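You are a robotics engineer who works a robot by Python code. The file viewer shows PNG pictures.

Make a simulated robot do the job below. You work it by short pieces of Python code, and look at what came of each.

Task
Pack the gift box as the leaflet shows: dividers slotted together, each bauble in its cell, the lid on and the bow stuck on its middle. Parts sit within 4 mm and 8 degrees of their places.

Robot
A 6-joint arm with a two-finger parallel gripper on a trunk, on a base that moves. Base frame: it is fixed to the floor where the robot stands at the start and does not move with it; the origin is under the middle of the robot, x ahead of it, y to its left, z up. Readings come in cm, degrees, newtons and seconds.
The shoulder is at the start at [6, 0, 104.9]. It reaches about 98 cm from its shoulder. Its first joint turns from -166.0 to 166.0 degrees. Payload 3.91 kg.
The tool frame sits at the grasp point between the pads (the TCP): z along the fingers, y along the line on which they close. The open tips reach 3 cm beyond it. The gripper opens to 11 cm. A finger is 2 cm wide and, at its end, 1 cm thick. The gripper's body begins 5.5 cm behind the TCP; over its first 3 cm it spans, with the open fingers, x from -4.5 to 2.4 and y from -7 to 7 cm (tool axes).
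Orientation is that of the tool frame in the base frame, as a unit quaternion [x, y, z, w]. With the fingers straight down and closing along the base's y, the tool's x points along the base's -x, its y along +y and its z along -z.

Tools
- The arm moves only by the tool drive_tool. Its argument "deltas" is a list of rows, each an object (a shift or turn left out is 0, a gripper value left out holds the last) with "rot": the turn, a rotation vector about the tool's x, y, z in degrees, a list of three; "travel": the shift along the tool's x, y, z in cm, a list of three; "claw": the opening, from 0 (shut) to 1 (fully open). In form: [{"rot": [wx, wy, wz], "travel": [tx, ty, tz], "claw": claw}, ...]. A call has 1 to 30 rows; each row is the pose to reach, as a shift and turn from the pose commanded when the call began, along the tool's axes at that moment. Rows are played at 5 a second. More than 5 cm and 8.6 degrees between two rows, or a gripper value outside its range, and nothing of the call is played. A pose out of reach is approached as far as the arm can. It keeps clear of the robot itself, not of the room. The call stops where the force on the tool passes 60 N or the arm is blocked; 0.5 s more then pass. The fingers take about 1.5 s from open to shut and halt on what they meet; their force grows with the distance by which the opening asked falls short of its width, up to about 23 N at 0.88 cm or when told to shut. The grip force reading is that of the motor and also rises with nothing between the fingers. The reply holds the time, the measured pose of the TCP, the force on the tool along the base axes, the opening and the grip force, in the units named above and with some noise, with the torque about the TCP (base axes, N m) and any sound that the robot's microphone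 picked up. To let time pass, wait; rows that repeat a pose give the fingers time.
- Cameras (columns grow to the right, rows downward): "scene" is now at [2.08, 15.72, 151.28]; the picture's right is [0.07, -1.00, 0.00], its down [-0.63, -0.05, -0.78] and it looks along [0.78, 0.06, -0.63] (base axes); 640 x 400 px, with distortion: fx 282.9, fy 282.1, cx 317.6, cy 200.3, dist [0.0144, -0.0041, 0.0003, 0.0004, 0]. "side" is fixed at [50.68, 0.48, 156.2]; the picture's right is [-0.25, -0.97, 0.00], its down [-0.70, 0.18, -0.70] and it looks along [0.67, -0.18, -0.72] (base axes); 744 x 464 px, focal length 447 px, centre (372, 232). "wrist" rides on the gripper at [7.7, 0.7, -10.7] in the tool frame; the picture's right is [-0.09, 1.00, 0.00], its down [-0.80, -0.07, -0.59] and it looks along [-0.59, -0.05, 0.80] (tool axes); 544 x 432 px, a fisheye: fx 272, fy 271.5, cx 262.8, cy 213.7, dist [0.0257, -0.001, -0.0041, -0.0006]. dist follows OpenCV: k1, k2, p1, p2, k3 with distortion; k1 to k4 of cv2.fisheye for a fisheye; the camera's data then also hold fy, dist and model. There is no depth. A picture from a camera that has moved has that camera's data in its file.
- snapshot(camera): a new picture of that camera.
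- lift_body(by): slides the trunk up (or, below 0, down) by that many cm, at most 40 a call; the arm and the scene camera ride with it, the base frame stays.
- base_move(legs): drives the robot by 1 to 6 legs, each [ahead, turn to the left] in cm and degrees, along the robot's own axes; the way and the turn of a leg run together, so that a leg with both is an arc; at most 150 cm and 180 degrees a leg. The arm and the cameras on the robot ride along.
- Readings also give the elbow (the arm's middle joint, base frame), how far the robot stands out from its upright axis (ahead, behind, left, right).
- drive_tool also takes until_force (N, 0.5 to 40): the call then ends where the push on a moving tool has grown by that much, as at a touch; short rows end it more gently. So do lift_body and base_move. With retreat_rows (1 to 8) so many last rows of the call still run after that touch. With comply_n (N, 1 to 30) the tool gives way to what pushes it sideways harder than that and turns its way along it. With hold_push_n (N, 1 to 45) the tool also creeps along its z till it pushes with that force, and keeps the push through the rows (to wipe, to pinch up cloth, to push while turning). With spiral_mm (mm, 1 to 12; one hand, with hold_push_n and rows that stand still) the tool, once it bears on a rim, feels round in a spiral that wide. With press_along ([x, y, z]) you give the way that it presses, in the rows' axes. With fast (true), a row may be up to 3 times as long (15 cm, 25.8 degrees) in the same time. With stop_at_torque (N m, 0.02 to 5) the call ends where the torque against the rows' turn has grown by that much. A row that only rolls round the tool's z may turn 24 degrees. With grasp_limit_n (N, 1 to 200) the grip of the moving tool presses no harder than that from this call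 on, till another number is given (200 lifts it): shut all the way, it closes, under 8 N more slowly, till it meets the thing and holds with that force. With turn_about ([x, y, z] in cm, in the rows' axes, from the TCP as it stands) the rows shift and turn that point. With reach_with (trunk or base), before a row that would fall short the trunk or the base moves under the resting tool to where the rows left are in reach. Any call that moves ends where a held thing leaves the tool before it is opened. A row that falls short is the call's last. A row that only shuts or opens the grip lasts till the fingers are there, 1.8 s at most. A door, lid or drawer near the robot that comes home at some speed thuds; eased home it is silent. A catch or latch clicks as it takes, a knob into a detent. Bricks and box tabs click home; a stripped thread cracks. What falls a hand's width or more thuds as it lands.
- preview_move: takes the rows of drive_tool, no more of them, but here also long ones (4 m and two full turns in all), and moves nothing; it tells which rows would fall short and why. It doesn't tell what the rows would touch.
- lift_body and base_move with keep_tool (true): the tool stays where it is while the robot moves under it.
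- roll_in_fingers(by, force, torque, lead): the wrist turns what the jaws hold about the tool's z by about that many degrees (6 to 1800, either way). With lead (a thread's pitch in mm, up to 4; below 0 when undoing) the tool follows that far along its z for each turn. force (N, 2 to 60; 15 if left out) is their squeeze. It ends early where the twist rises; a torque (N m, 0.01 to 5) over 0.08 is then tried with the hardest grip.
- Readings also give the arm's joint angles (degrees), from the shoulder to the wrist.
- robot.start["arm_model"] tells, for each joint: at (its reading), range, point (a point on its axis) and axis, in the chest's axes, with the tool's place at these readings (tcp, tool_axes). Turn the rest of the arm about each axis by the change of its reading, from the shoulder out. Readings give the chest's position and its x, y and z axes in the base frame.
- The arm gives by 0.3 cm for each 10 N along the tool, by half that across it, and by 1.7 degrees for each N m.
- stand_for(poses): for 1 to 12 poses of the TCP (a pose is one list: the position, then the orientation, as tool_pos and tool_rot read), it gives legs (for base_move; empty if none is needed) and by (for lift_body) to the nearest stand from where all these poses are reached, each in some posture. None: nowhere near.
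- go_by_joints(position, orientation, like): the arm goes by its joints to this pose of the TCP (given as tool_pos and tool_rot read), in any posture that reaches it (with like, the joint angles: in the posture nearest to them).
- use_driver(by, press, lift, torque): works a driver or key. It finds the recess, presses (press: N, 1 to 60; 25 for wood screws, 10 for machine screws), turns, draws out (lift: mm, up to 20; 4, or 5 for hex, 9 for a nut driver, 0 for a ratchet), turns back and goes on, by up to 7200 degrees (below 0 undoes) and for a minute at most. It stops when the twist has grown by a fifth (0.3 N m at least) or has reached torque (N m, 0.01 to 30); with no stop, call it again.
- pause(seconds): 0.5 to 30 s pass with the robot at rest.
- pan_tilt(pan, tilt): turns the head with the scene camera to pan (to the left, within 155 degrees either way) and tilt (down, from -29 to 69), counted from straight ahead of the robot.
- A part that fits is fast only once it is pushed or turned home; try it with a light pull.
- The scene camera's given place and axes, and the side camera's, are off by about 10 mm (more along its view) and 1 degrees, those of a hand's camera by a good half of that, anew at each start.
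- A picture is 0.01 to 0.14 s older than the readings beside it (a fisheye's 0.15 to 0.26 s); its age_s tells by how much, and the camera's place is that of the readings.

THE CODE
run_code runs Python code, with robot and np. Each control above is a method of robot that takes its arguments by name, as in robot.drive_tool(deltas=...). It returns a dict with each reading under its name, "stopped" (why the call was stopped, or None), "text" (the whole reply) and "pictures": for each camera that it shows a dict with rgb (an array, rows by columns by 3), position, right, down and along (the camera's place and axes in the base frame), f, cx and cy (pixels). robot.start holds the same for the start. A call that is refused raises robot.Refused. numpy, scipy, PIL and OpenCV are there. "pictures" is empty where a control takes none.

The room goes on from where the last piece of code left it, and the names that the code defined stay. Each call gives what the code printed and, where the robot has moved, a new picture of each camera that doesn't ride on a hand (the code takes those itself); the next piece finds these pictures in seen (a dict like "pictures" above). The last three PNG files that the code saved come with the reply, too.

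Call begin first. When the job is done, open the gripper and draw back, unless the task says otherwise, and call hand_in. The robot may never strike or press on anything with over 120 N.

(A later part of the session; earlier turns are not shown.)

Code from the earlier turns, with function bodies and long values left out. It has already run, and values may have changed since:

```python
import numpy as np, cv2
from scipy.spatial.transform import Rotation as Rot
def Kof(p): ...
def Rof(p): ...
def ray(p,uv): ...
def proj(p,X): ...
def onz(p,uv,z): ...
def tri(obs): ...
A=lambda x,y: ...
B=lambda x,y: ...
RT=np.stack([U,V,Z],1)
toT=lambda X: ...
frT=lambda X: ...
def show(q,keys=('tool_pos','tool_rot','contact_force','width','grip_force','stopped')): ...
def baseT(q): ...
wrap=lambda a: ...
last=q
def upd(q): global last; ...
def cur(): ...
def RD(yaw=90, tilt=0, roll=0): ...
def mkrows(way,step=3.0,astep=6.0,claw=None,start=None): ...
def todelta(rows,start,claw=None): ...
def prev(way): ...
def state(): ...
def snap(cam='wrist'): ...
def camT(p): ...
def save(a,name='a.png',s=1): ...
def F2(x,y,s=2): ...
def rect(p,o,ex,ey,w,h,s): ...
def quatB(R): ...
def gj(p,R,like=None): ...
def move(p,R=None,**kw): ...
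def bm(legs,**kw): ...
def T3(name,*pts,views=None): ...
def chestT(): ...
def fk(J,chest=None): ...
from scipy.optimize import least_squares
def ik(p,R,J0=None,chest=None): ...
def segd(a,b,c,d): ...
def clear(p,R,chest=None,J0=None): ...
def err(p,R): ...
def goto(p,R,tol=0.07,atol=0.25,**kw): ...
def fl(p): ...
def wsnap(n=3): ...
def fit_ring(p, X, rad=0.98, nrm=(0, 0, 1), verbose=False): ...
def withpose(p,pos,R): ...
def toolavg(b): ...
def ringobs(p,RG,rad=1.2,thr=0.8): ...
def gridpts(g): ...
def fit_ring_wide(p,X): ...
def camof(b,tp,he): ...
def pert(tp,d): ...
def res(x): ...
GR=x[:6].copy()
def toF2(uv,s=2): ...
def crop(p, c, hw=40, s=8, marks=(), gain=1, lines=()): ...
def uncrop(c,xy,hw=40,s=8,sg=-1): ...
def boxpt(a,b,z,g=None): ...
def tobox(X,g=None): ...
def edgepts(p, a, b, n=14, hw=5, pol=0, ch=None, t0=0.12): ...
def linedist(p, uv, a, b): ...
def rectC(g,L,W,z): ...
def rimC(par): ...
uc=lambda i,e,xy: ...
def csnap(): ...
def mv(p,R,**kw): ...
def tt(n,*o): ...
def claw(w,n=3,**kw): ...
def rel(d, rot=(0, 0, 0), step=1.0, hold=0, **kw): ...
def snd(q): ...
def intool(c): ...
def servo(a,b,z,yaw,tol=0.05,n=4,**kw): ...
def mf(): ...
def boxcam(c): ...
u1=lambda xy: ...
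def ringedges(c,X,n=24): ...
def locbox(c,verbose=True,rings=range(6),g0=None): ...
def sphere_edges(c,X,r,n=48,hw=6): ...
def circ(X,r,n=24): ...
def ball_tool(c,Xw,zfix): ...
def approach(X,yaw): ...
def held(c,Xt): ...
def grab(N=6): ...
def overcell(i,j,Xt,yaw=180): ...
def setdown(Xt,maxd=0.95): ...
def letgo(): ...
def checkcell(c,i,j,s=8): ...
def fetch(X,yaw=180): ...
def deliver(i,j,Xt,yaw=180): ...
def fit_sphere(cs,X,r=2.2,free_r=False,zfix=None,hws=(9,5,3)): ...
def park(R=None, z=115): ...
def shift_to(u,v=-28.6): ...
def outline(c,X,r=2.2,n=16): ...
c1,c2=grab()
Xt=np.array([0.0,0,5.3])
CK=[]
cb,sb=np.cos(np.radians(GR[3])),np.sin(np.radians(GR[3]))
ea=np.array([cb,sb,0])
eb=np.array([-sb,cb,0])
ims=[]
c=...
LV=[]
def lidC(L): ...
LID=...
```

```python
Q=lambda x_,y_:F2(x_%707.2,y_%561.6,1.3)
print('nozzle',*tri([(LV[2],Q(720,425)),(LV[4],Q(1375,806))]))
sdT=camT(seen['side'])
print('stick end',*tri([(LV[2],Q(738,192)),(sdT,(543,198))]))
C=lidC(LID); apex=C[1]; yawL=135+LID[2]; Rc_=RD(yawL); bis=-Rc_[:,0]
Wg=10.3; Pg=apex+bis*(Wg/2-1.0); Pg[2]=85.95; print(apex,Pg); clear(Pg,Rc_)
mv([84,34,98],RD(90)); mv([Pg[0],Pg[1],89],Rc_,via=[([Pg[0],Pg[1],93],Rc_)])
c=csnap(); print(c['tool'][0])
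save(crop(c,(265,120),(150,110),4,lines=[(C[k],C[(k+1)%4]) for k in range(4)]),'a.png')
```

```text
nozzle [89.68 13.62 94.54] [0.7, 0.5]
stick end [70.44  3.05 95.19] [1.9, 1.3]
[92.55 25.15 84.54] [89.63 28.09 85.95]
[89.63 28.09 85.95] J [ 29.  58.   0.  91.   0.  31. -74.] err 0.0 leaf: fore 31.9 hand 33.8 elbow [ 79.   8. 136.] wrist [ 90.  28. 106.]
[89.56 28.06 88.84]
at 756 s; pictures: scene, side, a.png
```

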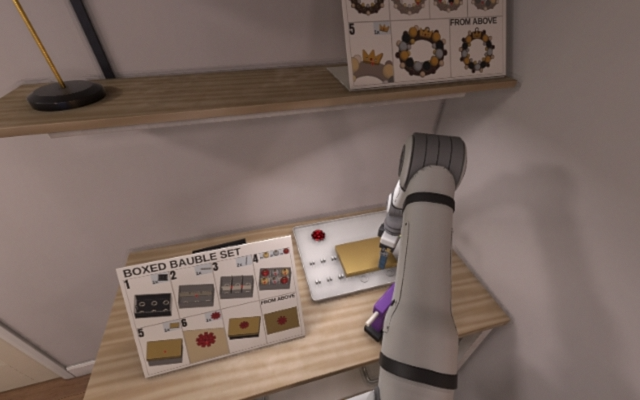

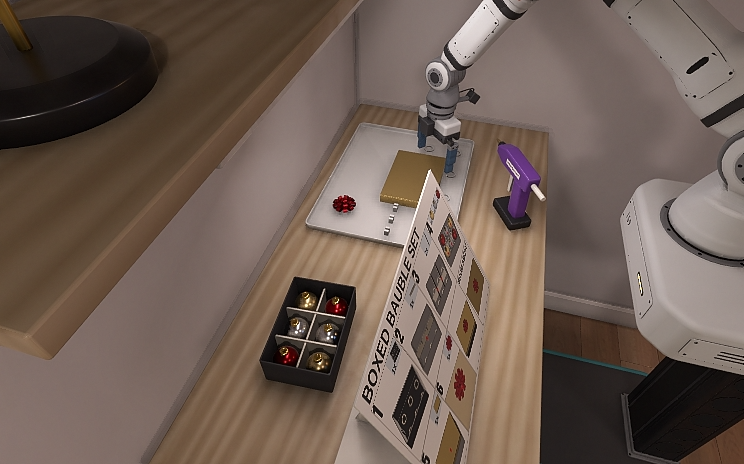

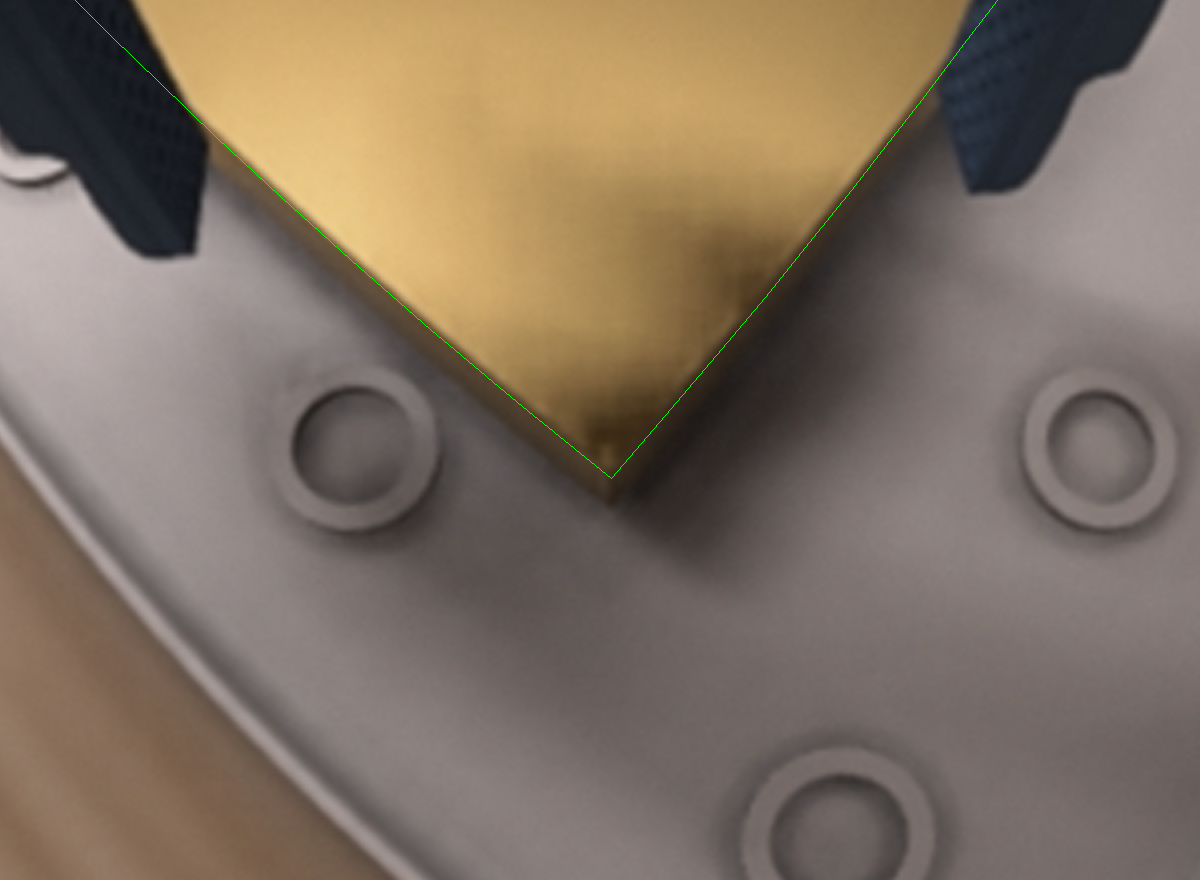

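```python
q=rel([0.05,0.03,-2.9],step=0.4,until_force=2.5); c0=csnap(); print(c0['tool'][0])
ims=[crop(c0,(265,130),(170,100),2)]
for w in(10.4,10.0,9.6):
    q=claw(w,n=4,grasp_limit_n=12); c=csnap(); print(w,last['width'],last['grip_force'],mf()); ims.append(crop(c,(265,130),(170,100),2))
save(np.vstack([np.hstack(ims[:2]),np.hstack(ims[2:])]),'a.png')
```

```text
[89.64 28.06 85.98]
10.4 10.35 0.2 [ 0.01 -0.09 -0.23]
10.0 9.95 0.2 [ 0.14 -0.06 -0.02]
9.6 9.58 0.6 [ 0.7  -0.06  0.63]
at 766 s; pictures: scene, side, a.png
```

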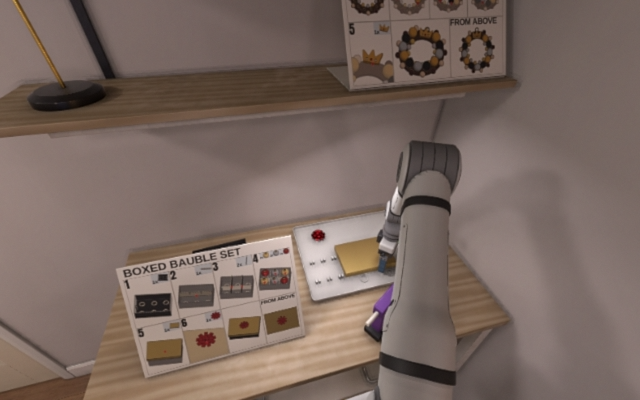

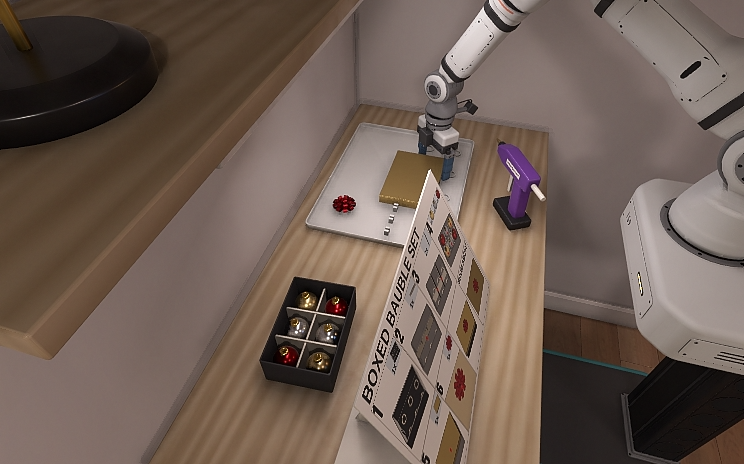

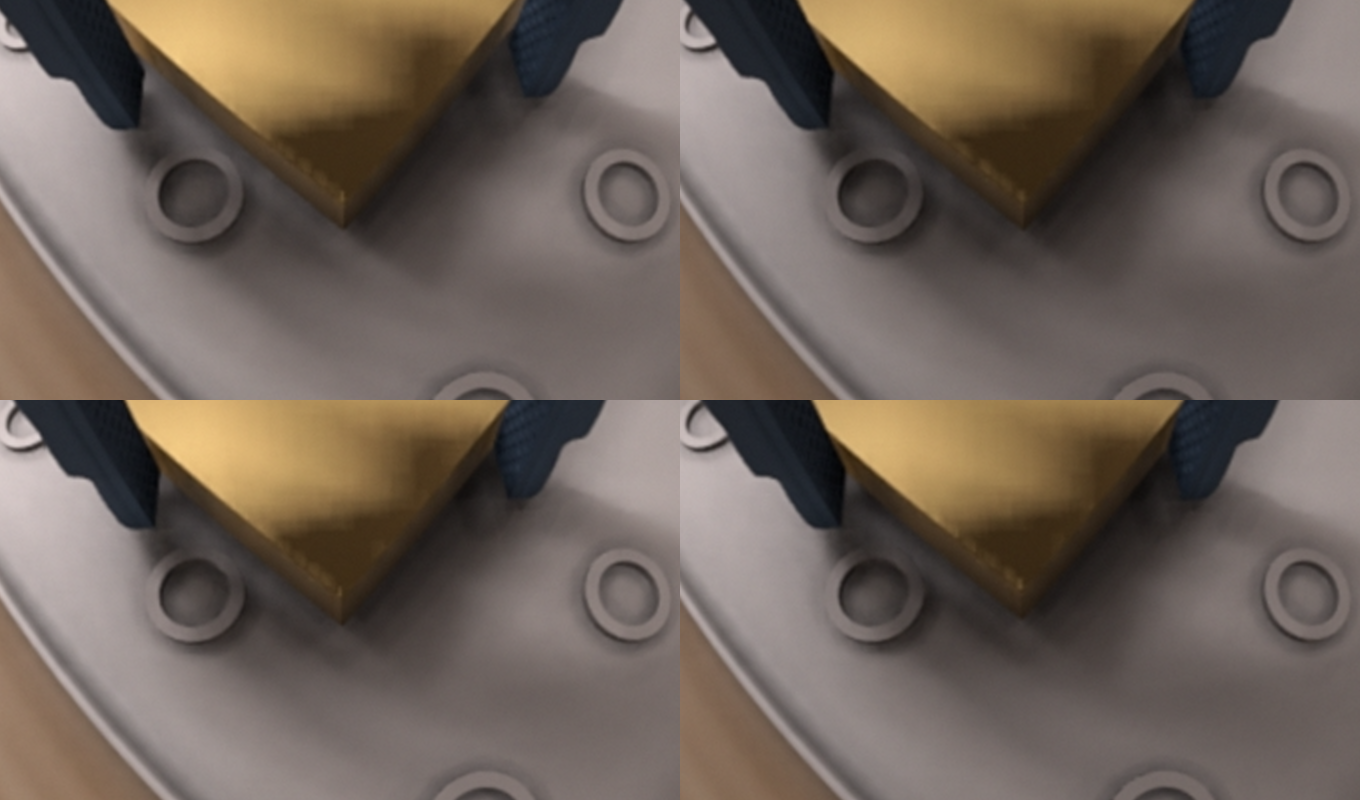

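```python
claw(11); rel([0,0,7],step=1.5); LW=[]
for p,R in [([72,33,92],RD(180)),([70,36,92],RD(90)),([76,31,92],RD(20)),([100,36,97],RD(60))]:
    if p[0]==100: mv([84,34,97],RD(40))
    mv(p,R); LW.append(csnap())
save(np.hstack([crop(c,proj(c,[70,30,83]),(80,80),3) for c in LW[:3]]),'a.png')
save(fl(LW[3]),'b.png',2)
```

```text
at 784 s; pictures: scene, side, a.png, b.png
```

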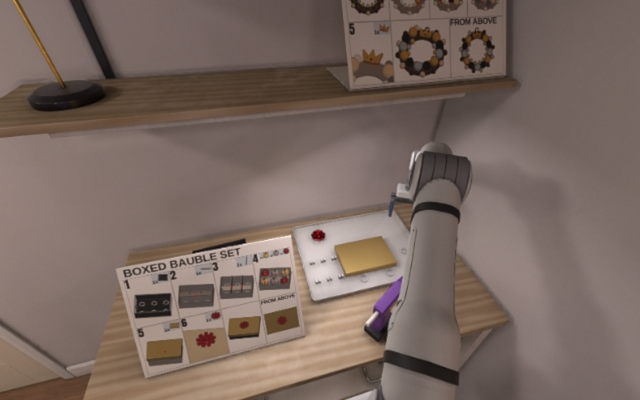

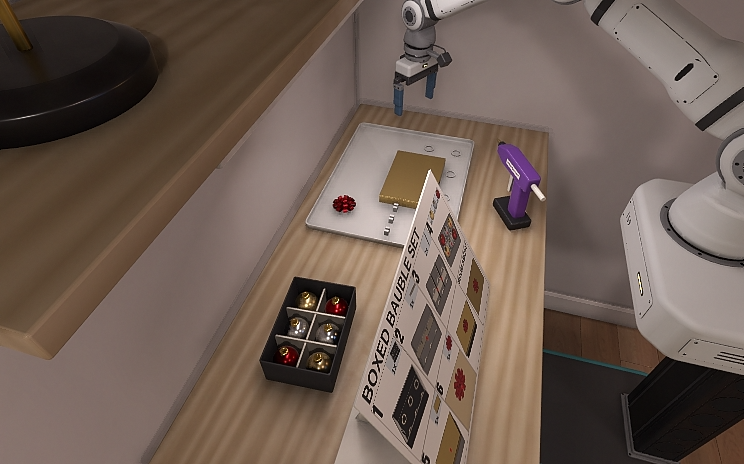

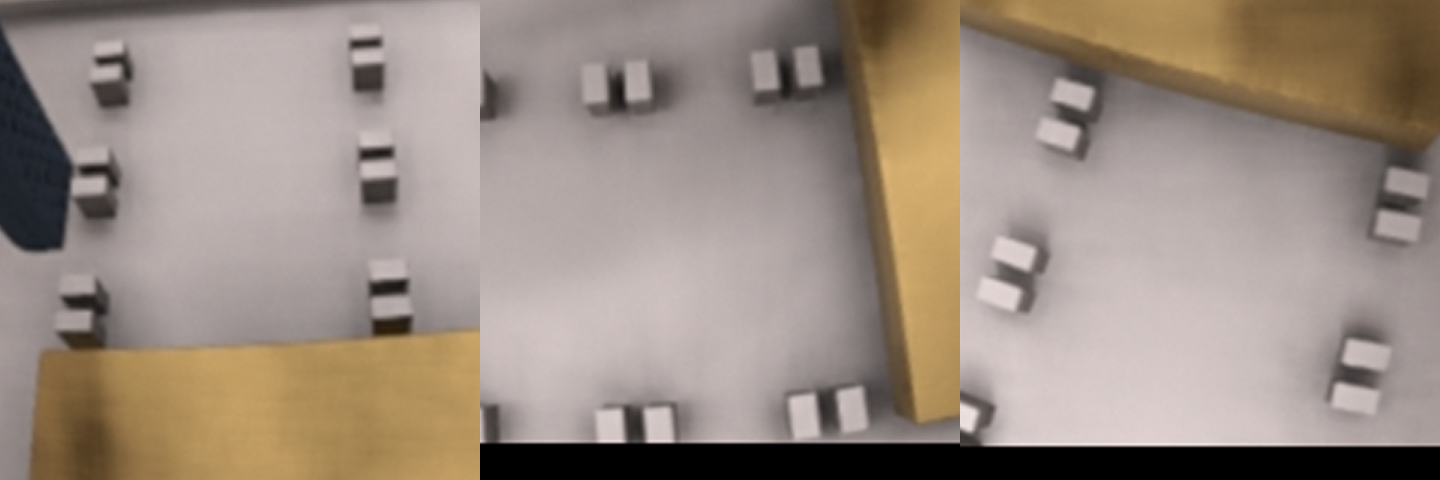

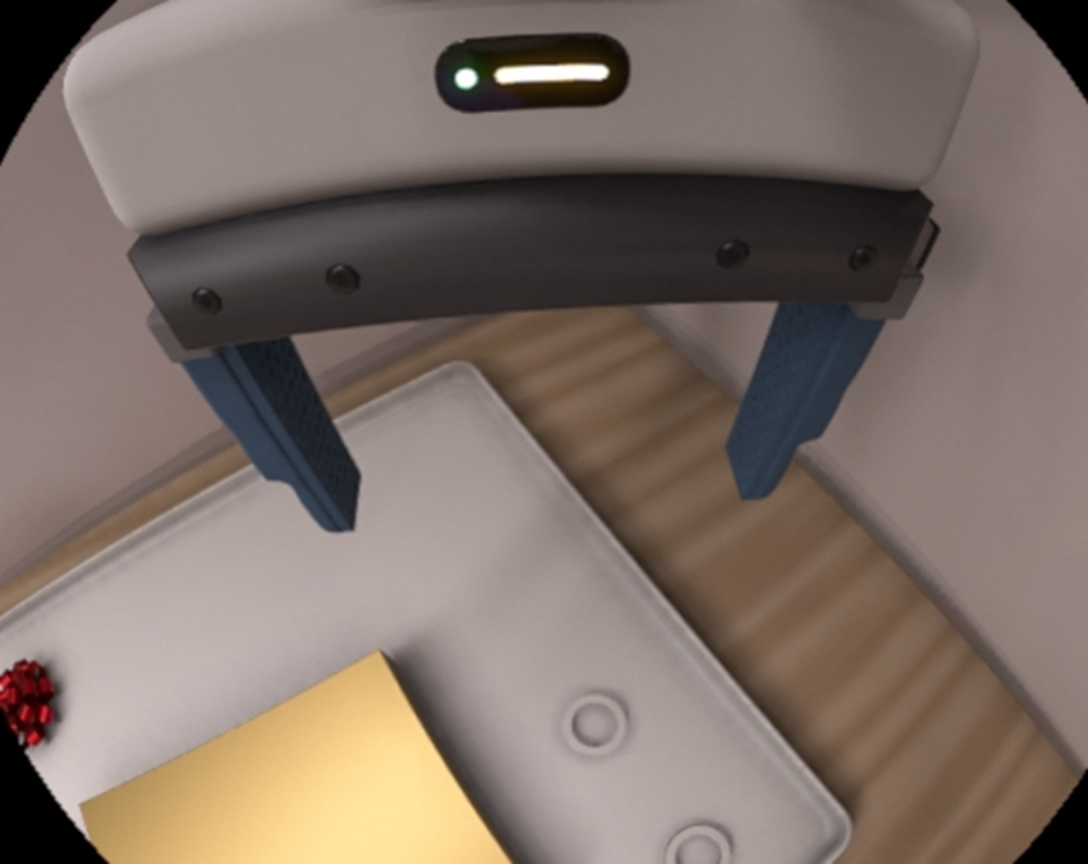

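```python
uc3=lambda i,x_,y_:(LW[i],uncrop(proj(LW[i],[70,30,83]),(x_-480*i,y_),(80,80),3))
for n,o in [('back clip right block',[uc3(0,391,307),uc3(1,807,65),uc3(2,1073,94)]),('back clip left',[uc3(0,389,271),uc3(1,765,70),uc3(2,1060,133)]),('front clip right',[uc3(0,78,322),uc3(1,851,408),uc3(2,1405,182)]),('front clip left',[uc3(0,79,288),uc3(1,804,415),uc3(2,1396,226)])]:
    print(n,*tri(o))
print('table right edge',[onz(LW[3],F2(*uv),82.1) for uv in[(640,315),(815,470),(1080,772)]])
print('table back edge',[onz(LW[3],F2(*uv),82.1) for uv in[(0,595),(470,335)]])
print('tray br',*tri([(LW[3],F2(462,362)),(LV[0],F2(1010,388)),(LV[1],Q(548,238))]))
print('tray right rim',[onz(LW[3],F2(*uv),83.4) for uv in[(560,470),(845,810)]])
def fitlid(cs,L0,free=(0,1,2),hws=(8,4,3)):
    L=np.array(L0,float);free=list(free)
    for hw in hws:
        C=lidC(L);E=[]
        for p in cs:
            for k in range(4):
                m=(C[k]+C[(k+1)%4])/2;n_=m[:2]-L[:2]
                dz=np.array([0,0,-2.1]) if (p['position'][:2]-m[:2])@n_>0 else np.zeros(3)
                e=[u for u,s_ in edgepts(p,C[k]+dz,C[(k+1)%4]+dz,hw=hw,ch=(1,0,-1)) if s_>7 and u[1]<250]
                if len(e)>3: E.append((p,k,np.array(e),dz))
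        def f(x):
            M=L.copy();M[free]=x;C=lidC(M);return np.concatenate([linedist(p,e,C[k]+dz,C[(k+1)%4]+dz) for p,k,e,dz in E])
        s=least_squares(f,L[free],loss='cauchy',f_scale=0.5);L[free]=s.x
    print('lid',L,round(np.median(abs(s.fun)),2),len(s.fun)); return L
LID=fitlid(LW,LID)
def RP(th,yaw=180):
    # fingers point to table heading yaw, th degrees below level; jaws close in the upright plane; camera on the left of that heading
    return Rot.from_euler('z',yaw-180,degrees=True).as_matrix()@Rot.from_euler('y',90-th,degrees=True).as_matrix()@RD(90)
print(RP(40))
ch=chestT()
for u0 in (61.5,72,82):
  for zc in (118,105):
    chest=(np.array([u0,-29,zc]),ch[1]); print('stand',u0,zc)
    for p,th in (([93.5,31,85.5],40),([88,31,97],15),([47,41,91],10)):
        clear(p,RP(th),chest,J0=[20,55,0,80,60,70,-20])
```

```text
back clip right block [72.41 33.84 83.54] [0.5, 0.6, 0.3]
back clip left [71.41 33.85 83.47] [0.0, 0.5, 0.5]
front clip right [72.39 25.83 83.42] [0.2, 0.1, 0.3]
front clip left [71.38 25.79 83.34] [0.4, 0.5, 0.4]
table right edge [array([116.98,  50.16,  82.1 ]), array([117.16,  33.98,  82.1 ]), array([116.87,   8.31,  82.1 ])]
table back edge [array([66.45, 55.55, 82.1 ]), array([106.09,  55.21,  82.1 ])]
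tray br [104.12  51.84  83.58] [1.7, 1.8, 3.0]
tray right rim [array([104.43,  42.02,  83.4 ]), array([104.32,  20.31,  83.4 ])]
lid [82.9  31.82 -0.06 18.79 12.93 84.54] 0.36 134
[[-0.   -0.64 -0.77]
 [-1.    0.    0.  ]
 [ 0.    0.77 -0.64]]
stand 61.5 118
[93.5 31.  85.5] J [ 42.  85.   0.  42.  35.  91. -53.] err 0.0 leaf: fore 38.2 hand 44.2 elbow [ 88.   7. 118.] wrist [109.  31.  99.]
[88 31 97] J [ 41.  78.   0.  51.  51. 109. -51.] err 0.0 leaf: fore 39.1 hand 34.4 elbow [ 87.   7. 122.] wrist [108.  31. 102.]
[47 41 91] J [  5.  78.   0.  67.  80.  85. -55.] err 0.0 leaf: fore 11.2 hand 21.8 elbow [ 65.  17. 123.] wrist [67. 41. 95.]
stand 61.5 105
[93.5 31.  85.5] J [ 42.  70.   0.  53.  35.  95. -51.] err 0.0 leaf: fore 37.4 hand 44.2 elbow [ 87.   6. 115.] wrist [109.  31.  99.]
[88 31 97] J [ 41.  65.   0.  57.  53. 113. -45.] err 0.0 leaf: fore 37.5 hand 34.4 elbow [ 86.   6. 119.] wrist [108.  31. 102.]
[47 41 91] J [  5.  63.   0.  77.  80.  86. -49.] err 0.0 leaf: fore 10.3 hand 21.8 elbow [ 65.  14. 120.] wrist [67. 41. 95.]
stand 72 118
[93.5 31.  85.5] J [ 35.  74.   0.  67.  40.  77. -58.] err 0.0 leaf: fore 44.9 hand 44.2 elbow [ 94.  10. 125.] wrist [109.  31.  99.]
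[88 31 97] J [ 34.  69.   0.  72.  54.  98. -58.] err 0.0 leaf: fore 45.3 hand 34.4 elbow [ 93.   9. 129.] wrist [108.  31. 102.]
[47 41 91] J [ -4.  78.   0.  67.  88.  79. -54.] err 0.0 leaf: fore 13.0 hand 21.8 elbow [ 69.  17. 123.] wrist [67. 41. 95.]
stand 72 105
[93.5 31.  85.5] J [ 35.  60.   0.  74.  40.  82. -54.] err 0.0 leaf: fore 43.3 hand 44.2 elbow [ 93.   7. 122.] wrist [109.  31.  99.]
[88 31 97] J [ 34.  55.   0.  77.  56. 103. -51.] err 0.0 leaf: fore 43.3 hand 34.4 elbow [ 91.   6. 125.] wrist [108.  31. 102.]
[47 41 91] J [ -4.  62.   0.  77.  87.  80. -49.] err 0.0 leaf: fore 12.5 hand 21.8 elbow [ 69.  14. 120.] wrist [67. 41. 95.]
stand 82 118
[93.5 31.  85.5] J [ 27.  69.   0.  81.  48.  67. -61.] err 0.0 leaf: fore 49.3 hand 44.2 elbow [ 99.  12. 129.] wrist [109.  31.  99.]
[88 31 97] J [ 26.  64.   0.  85.  61.  90. -62.] err 0.0 leaf: fore 48.8 hand 34.4 elbow [ 98.  11. 132.] wrist [108.  31. 102.]
[47 41 91] J [-13.  80.   0.  63.  94.  74. -52.] err 0.0 leaf: fore 14.4 hand 21.8 elbow [ 73.  16. 121.] wrist [67. 41. 95.]
stand 82 105
[93.5 31.  85.5] J [ 27.  54.   0.  88.  46.  73. -55.] err 0.0 leaf: fore 47.8 hand 44.2 elbow [ 98.   8. 125.] wrist [109.  31.  99.]
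[88 31 97] J [ 26.  50.   0.  90.  61.  94. -54.] err 0.0 leaf: fore 47.5 hand 34.4 elbow [ 96.   7. 128.] wrist [108.  31. 102.]
[47 41 91] J [-13.  64.   0.  73.  93.  74. -46.] err 0.0 leaf: fore 14.4 hand 21.8 elbow [ 73.  14. 119.] wrist [67. 41. 95.]
at 784 s; pictures: none, as the robot has not moved
```

```python
mv([84,34,100],RD(90)); park(RD(90)); shift_to(75); state()
claw(0,n=4,grasp_limit_n=200)
mv([80,28,106],RD(90)); mv([90,31,98],RD(90))
for p,th in (([95,31,92],48),([95.5,31,85.8],48),([89,31,97],15)): clear(p,RP(th),J0=[20,55,0,80,60,70,-20])
print(prev([([94,31,94],RP(48))]))
mv([94,31,94],RP(48),astep=5); state()
c=csnap(); save(fl(c),'a.png',2)
```

```text
base [ 61.68 -37.25 174.9 ] 
base [ 74.56 -38.61  92.9 ] 
base [ 74.73 -38.41  90.5 ] 
base [ 74.54 -28.9   90.4 ] 
T [ 74.57  13.19 114.86] z [-0.  0. -1.] y [-1. -0.  0.] F [-0.75  0.49  0.1 ] w 10.99 0.0 J [0.3, 3.1, 0.0, 129.5, 0.4, 47.3, -0.2] elb [ 74.73 -16.95 157.8 ]
[95 31 92] J [ 33.  62.   0.  78.  37.  70. -55.] err 0.0 leaf: fore 48.2 hand 42.6 elbow [ 94.   9. 133.] wrist [109.  31. 107.]
[95.5 31.  85.8] J [ 33.  69.   0.  74.  37.  68. -57.] err 0.0 leaf: fore 46.8 hand 45.8 elbow [ 96.  10. 128.] wrist [109.  31. 101.]
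[89 31 97] J [ 33.  68.   0.  75.  55.  96. -59.] err 0.0 leaf: fore 47.0 hand 35.3 elbow [ 95.  10. 130.] wrist [109.  31. 102.]
every row is in reach
T [94.07 30.96 93.81] z [-0.67 -0.   -0.74] y [-0.74  0.    0.67] F [-0.96  0.26  0.1 ] w 0.0 18.0 J [32.0, 59.6, 0.0, 80.2, 37.2, 70.2, -54.1] elb [ 93.86   8.08 134.75]
at 817 s; pictures: scene, side, a.png
```

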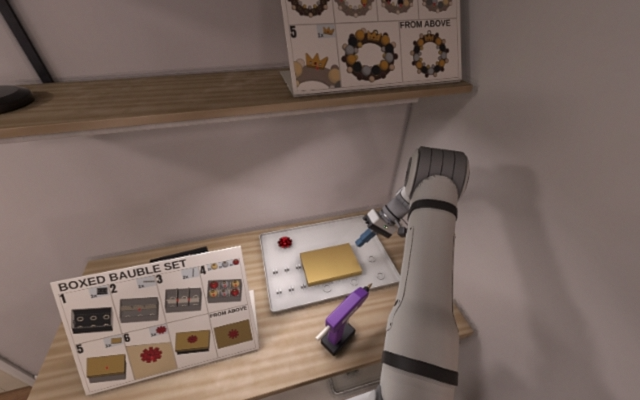

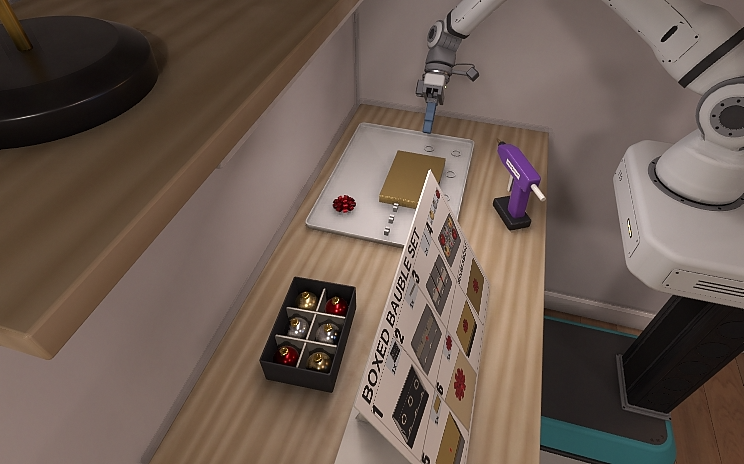

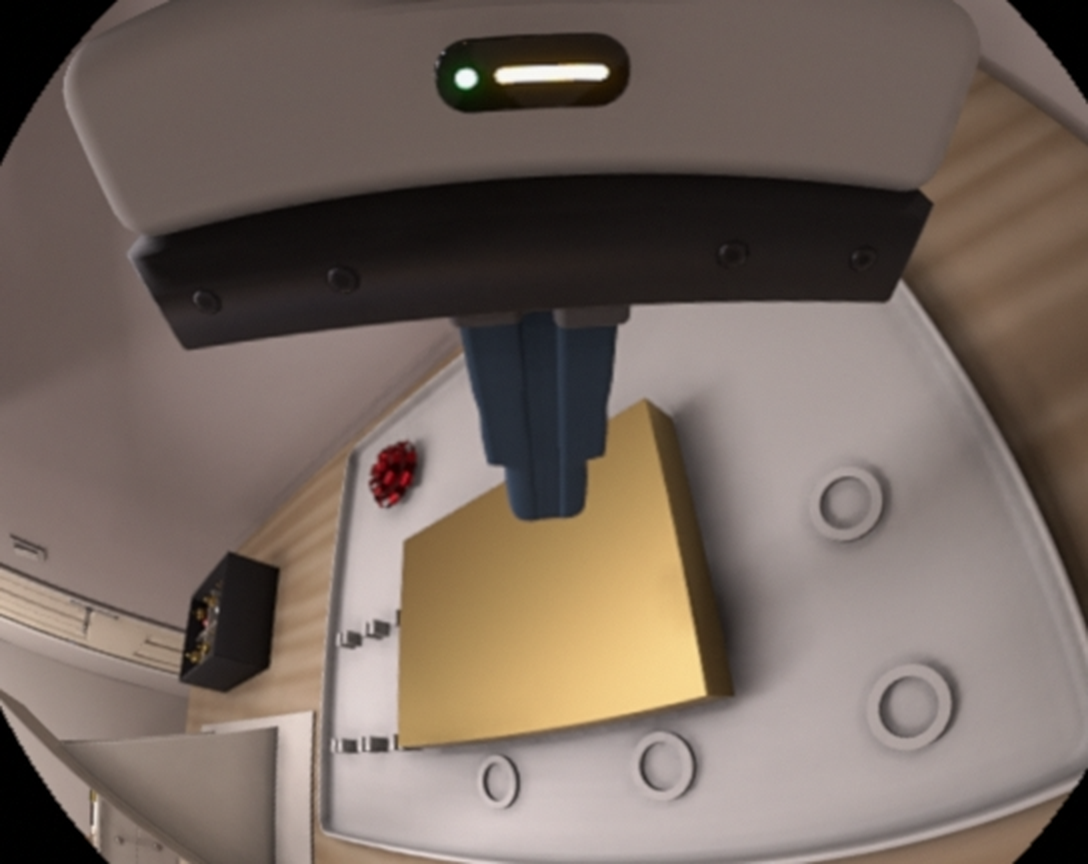

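```python
mv([96,31.3,86.6],RP(48),step=1.5); print(csnap()['tool'][0])
q=rel([0,0,-1.8],step=0.08,until_force=2); F=mf(); c=csnap(); print('floor touch',c['tool'][0],F); zfl=c['tool'][0][2]
ims=[crop(c,(265,120),(110,110),3)]
q=rel([0,0,0.42],step=0.15); c=csnap(); print(c['tool'][0],mf())
q=rel([-2.3,0,0],step=0.08,until_force=2.5); F=mf(); c=csnap(); print('push',c['tool'][0],F); ims.append(crop(c,(265,120),(110,110),3))
save(np.hstack(ims),'a.png'); save(fl(c),'b.png',2)
```

```text
[95.8  31.24 86.66]
STOP stopped in row 20: the force on the tool changed by as much as was asked; the commanded pose now lies on the row's line, as far along as the tool got
floor touch [95.92 31.4  85.26] [-0.15 -0.71  1.1 ]
[95.96 31.52 85.68] [-0.05 -0.02 -0.02]
STOP stopped in row 25: the force on the tool changed by as much as was asked; the commanded pose now lies on the row's line, as far along as the tool got
push [94.26 31.44 85.74] [ 0.92 -0.14 -0.36]
at 834 s; pictures: scene, side, a.png, b.png
```

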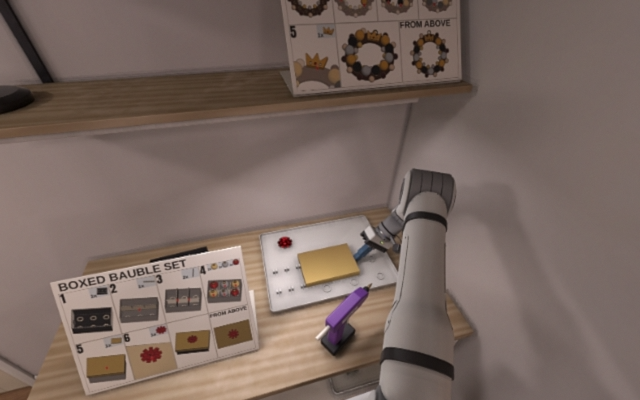

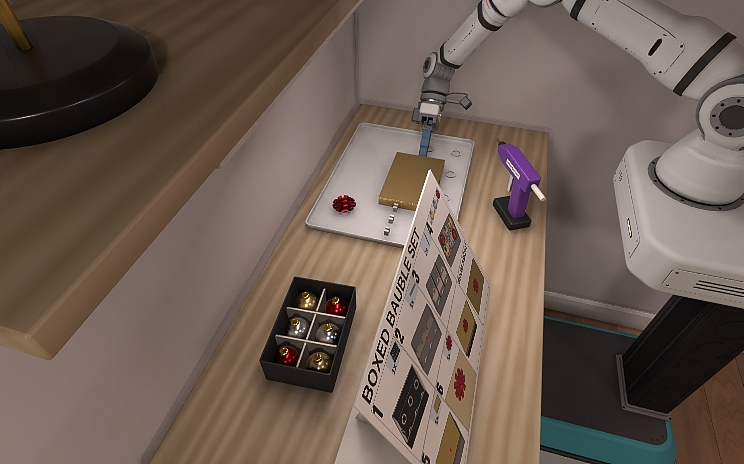

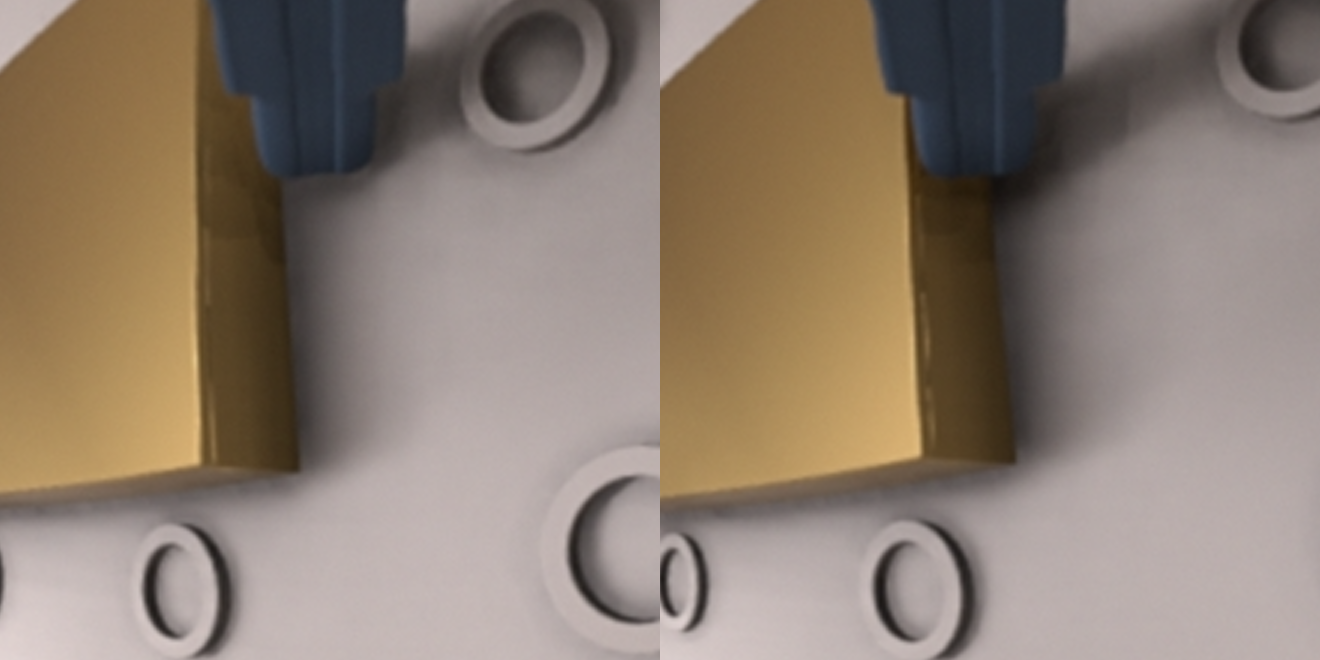

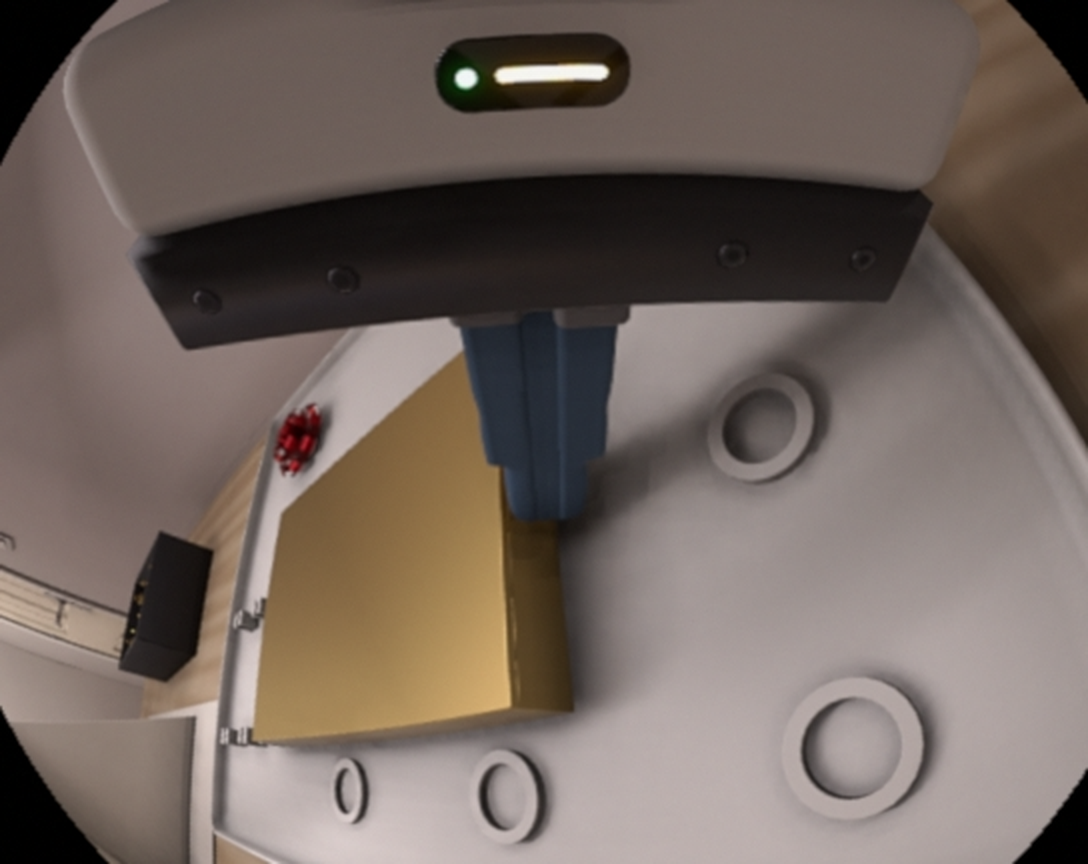

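```python
sA=snap('side')
rel([0.1,0,-0.1],step=0.1)
def arc(rows,F,dirT,**kw):
    st_=cur()
    d=todelta(rows,st_,kw.pop('claw',None))
    q=upd(robot.drive_tool(deltas=d,hold_push_n=F,press_along=[float(v) for v in st_[1].T@np.array(dirT)],**kw))
    if q['stopped']: print('STOP',q['stopped'])
    return q
for i in range(2):
    q=arc([cur()]*10,5,[-1,0,0]); print(cur()[0],np.array(q['contact_force'])@RT,mf())
print(q['text'])
sB=snap('side'); d=np.abs(sA['rgb'].astype(int)-sB['rgb']).astype(np.uint8)
save(np.hstack([crop(sB,(390,180),(100,80),3),crop(dict(sB,rgb=np.clip(d.astype(int)*4,0,255).astype(np.uint8)),(390,180),(100,80),3)]),'a.png')
```

```text
[94.09 31.54 85.75] [5.5  0.87 0.9 ] [ 4.19 -0.92  0.31]
[93.97 31.44 85.69] [ 4.08 -0.07  0.1 ] [ 4.31 -0.75  0.43]
clock: 839.7
tool_pos: [142.7, -37.56, 85.69]
tool_rot: [-0.466, 0.809, 0.31, -0.18]
contact_force: [3.5, -2.1, 0.1]
mean force: [3.26, -2.56, 0.29]
ft_torque: [-0.05, -0.05, 0.05]
width: 0.0
grip_force: 17.8
joint angles: [31.5, 69.0, 0.0, 75.1, 38.4, 66.5, -56.6]
elbow: [132.54, -55.89, 128.7]
joints allow a turn about the tool's z of: [230.0, -110.0]
trunk travel left (down, up): [-60.4, 0.6]
robot x, y, heading: [95.7, -80.1, 60.4]
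stands out: [65.5, 26.0, 26.3, 39.8]
chest position: [95.89, -80.05, 117.89]
chest axes: [[0.4951, 0.8688, -0.0001], [-0.8688, 0.4951, 0.0003], [0.0004, -0.0001, 1.0]]
head pan, tilt: [-14.9, 40.0]
stops so far: 1
at 841 s; pictures: scene, side, a.png
```

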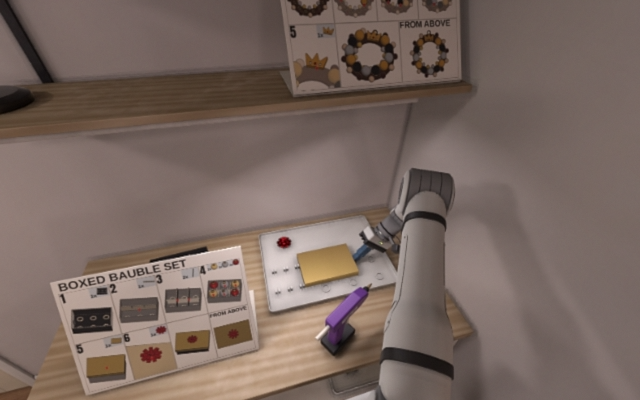

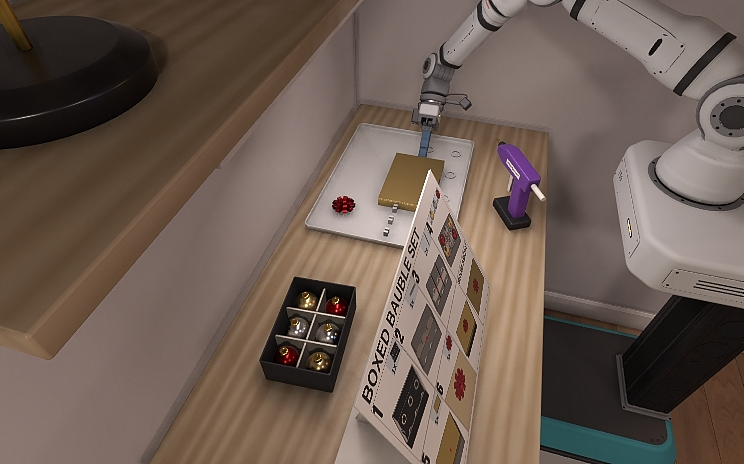

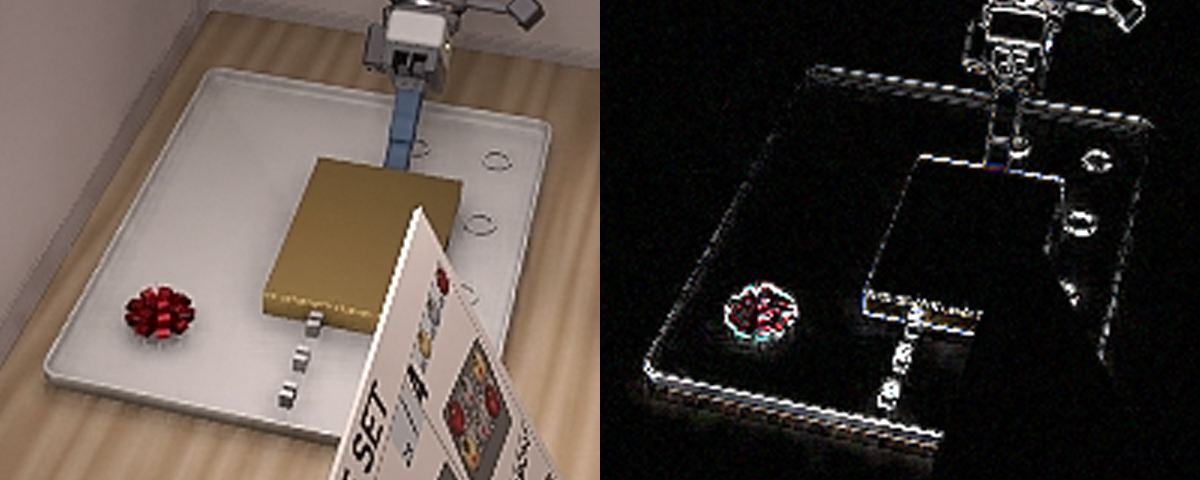

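```python
PHI=0.0; THT=48.0; CT=np.array([0,1.0,3.0])
def rotv(a): return Rot.from_euler('y',-a,degrees=True).as_matrix()   # raises +u by a degrees
def tip(dphi,dth,F=3.2,ds=0.15,bias=0.0,rad=18.8):
    global PHI,THT
    p,R=cur(); Cc=p+R@CT; a0=PHI+2.0
    Pv=Cc-rad*np.array([np.cos(np.radians(a0)),0,np.sin(np.radians(a0))])
    n=int(min(28,max(2,np.ceil(max(abs(np.radians(dphi))*rad/ds,abs(dth)/0.6)))));rows=[]
    for i in list(range(1,n+1))+[n,n]:
        t=i/n; Ci=Pv+rotv(dphi*t)@(Cc-Pv)*(1-bias*t/rad); Ri=rotv(dth*t)@R
        rows.append((Ci-Ri@CT,Ri))
    am=np.radians(a0+dphi/2)
    q=arc(rows,F,[-np.cos(am),0,-np.sin(am)])
    PHI+=dphi;THT+=dth; Fm=mf(); a=np.radians(PHI+2)
    p,R=cur(); Cc=p+R@CT
    print('phi',PHI,'th',round(np.degrees(np.arcsin(-R[2,2])),1),'C',Cc,'pivot',Cc-rad*np.array([np.cos(a),0,np.sin(a)]),'Frad',round(Fm[0]*np.cos(a)+Fm[2]*np.sin(a),2),'Ftan',round(-Fm[0]*np.sin(a)+Fm[2]*np.cos(a),2),'Fv',round(Fm[1],2)); snd(q)
    return q
print(rotv(-5)@RP(48)-RP(43))
ims=[]
for i in range(2):
    tip(5,0); c=csnap(); ims.append(crop(c,(300,130),(120,120),2.8))
save(np.hstack(ims),'a.png')
```

```text
[[ 0.  0. -0.]
 [-0.  0.  0.]
 [ 0.  0.  0.]]
phi 5.0 th 48.0 C [90.9  31.41 85.79] pivot [72.24 31.41 83.5 ] Frad 2.62 Ftan -0.28 Fv -0.54
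phi 10.0 th 48.0 C [90.66 31.37 87.36] pivot [72.28 31.37 83.45] Frad 3.27 Ftan -0.19 Fv -0.17
at 850 s; pictures: scene, side, a.png
```

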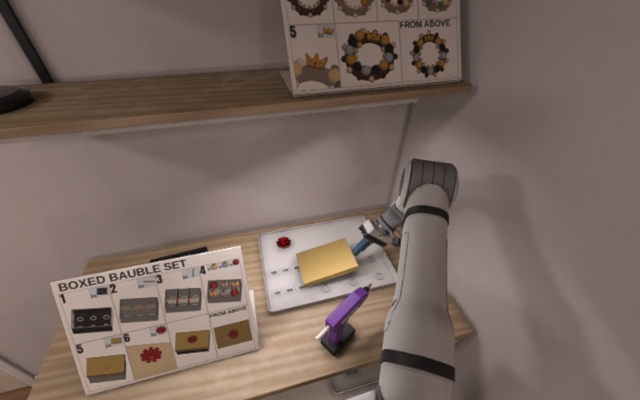

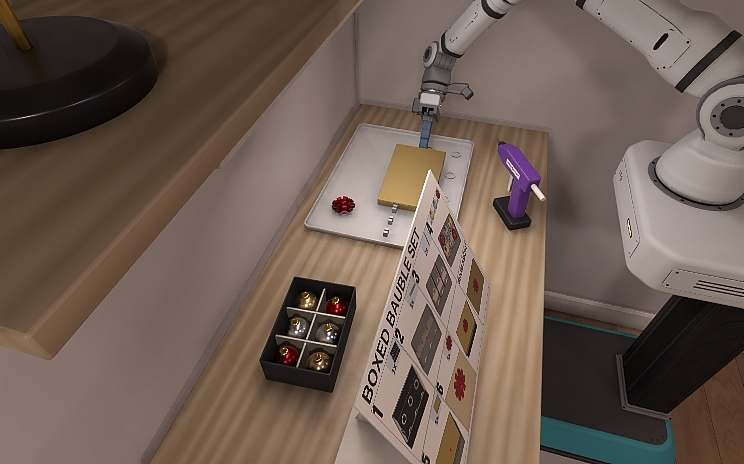

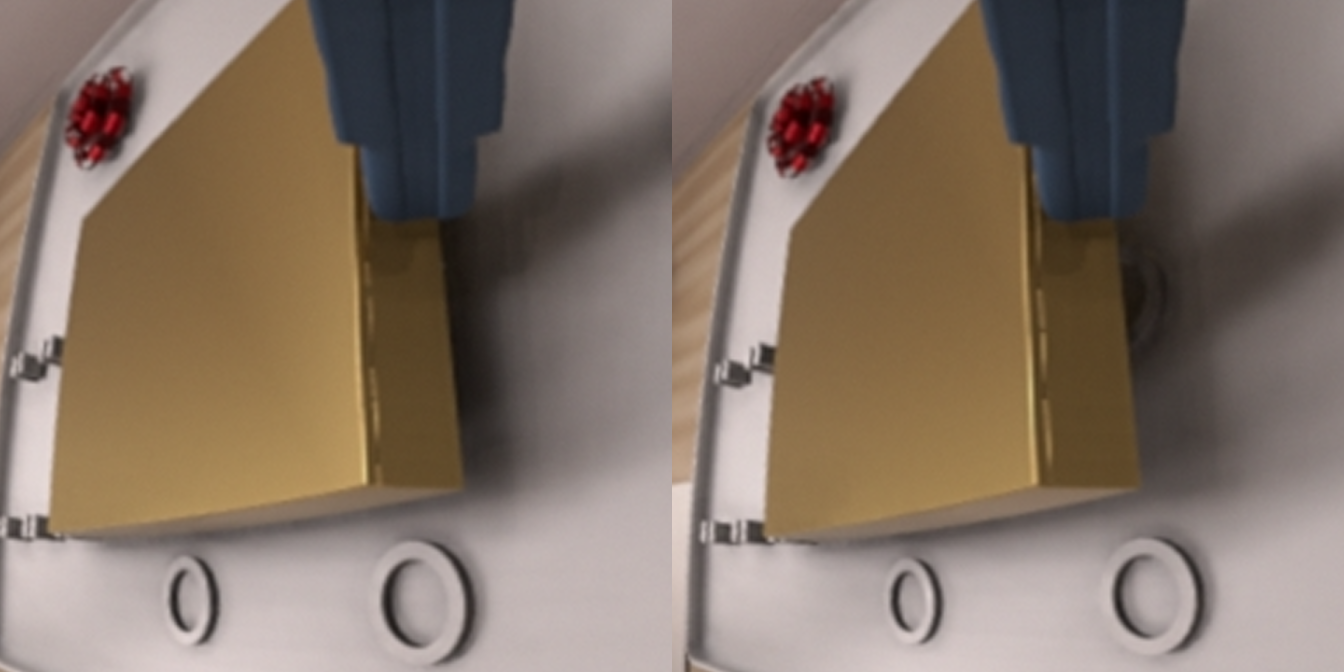

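```python
ims=[]
for i in range(3):
    q=tip(5.4,-4.2); c=csnap(); ims.append(crop(c,(290,130),(100,120),2.4))
    if q['stopped'] or np.linalg.norm(mf())<1.2: break
save(np.hstack(ims),'a.png'); state()
```

```text
phi 15.4 th 43.8 C [90.19 31.41 89.05] pivot [72.25 31.41 83.43] Frad 2.66 Ftan -0.63 Fv -0.44
phi 20.8 th 39.7 C [89.61 31.45 90.76] pivot [72.28 31.45 83.47] Frad 3.13 Ftan -0.35 Fv 0.03
phi 26.200000000000003 th 35.5 C [88.93 31.52 92.43] pivot [72.37 31.52 83.55] Frad 3.0 Ftan 0.07 Fv 0.63
T [91.96 31.49 93.36] z [-0.81  0.01 -0.58] y [-0.58  0.    0.81] F [2.05 0.26 1.2 ] w 0.0 17.6 J [32.4, 64.3, 0.0, 77.1, 45.0, 79.1, -57.4] elb [ 94.75   9.19 131.69]
at 866 s; pictures: scene, side, a.png
```

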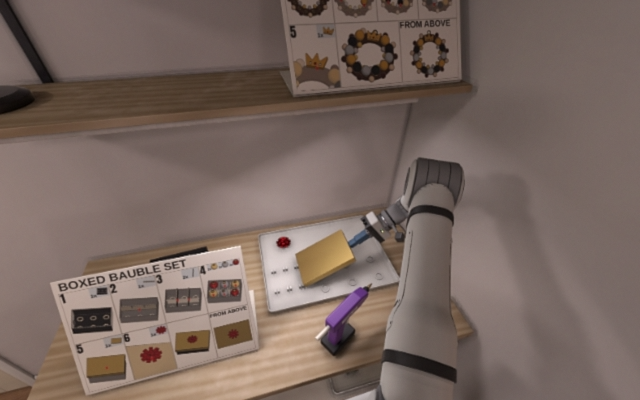

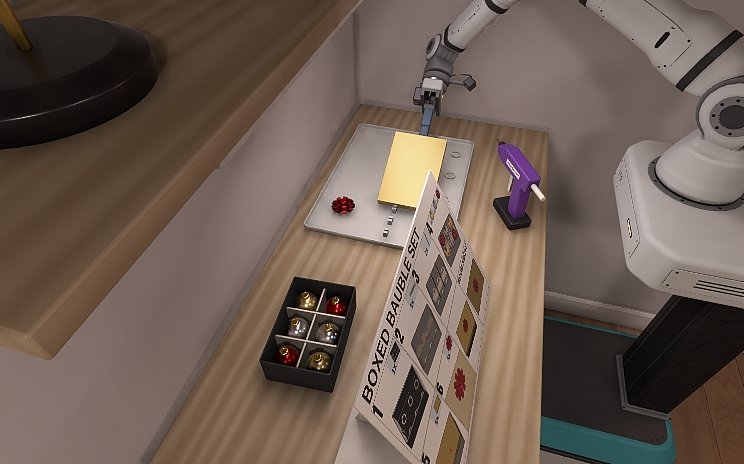

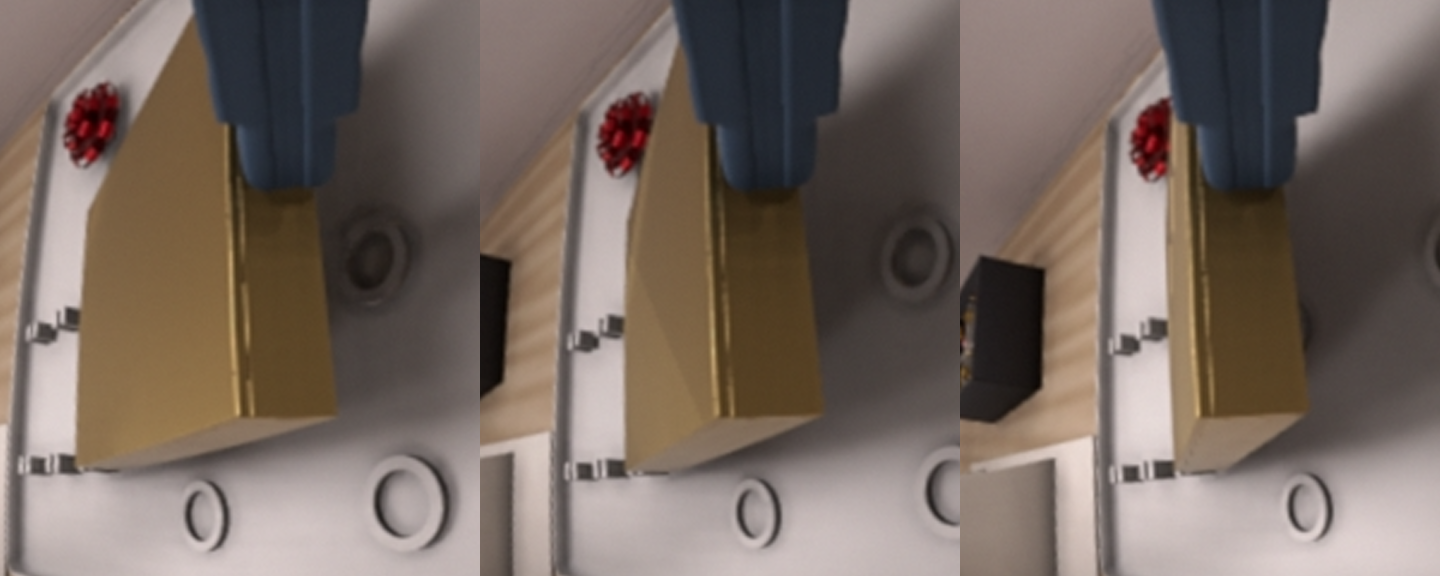

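```python
ims=[]
for w in(0.5,1.0,1.5,2.0):
    w0=last['width']; q=claw(w,n=2); dw=last['width']-w0
    PHI+=np.degrees(dw/2/18.8); CT[1]=1+last['width']/2
    a=np.radians(PHI+2); Fm=mf(); Fr=Fm[0]*np.cos(a)+Fm[2]*np.sin(a); print(w,last['width'],Fm,Fr)
    c=csnap(); ims.append(crop(c,(275,130),(70,120),2.4))
    if Fr<1: break
    if abs(Fr-3.1)>0.7: arc([cur()]*4,3.2,[-np.cos(a),0,-np.sin(a)])
save(np.hstack(ims),'a.png'); print(PHI,THT)
```

```text
0.5 0.41 [ 3.17 -0.23  1.37] 3.4356915730987443
1.0 0.95 [ 3.77 -0.34  1.82] 4.180802354800818
1.5 1.45 [ 2.82 -0.5   1.28] 3.0771073635681705
2.0 2.05 [ 3.43 -0.43  1.48] 3.696673724886182
29.308600803369362 35.39999999999999
at 876 s; pictures: scene, side, a.png
```

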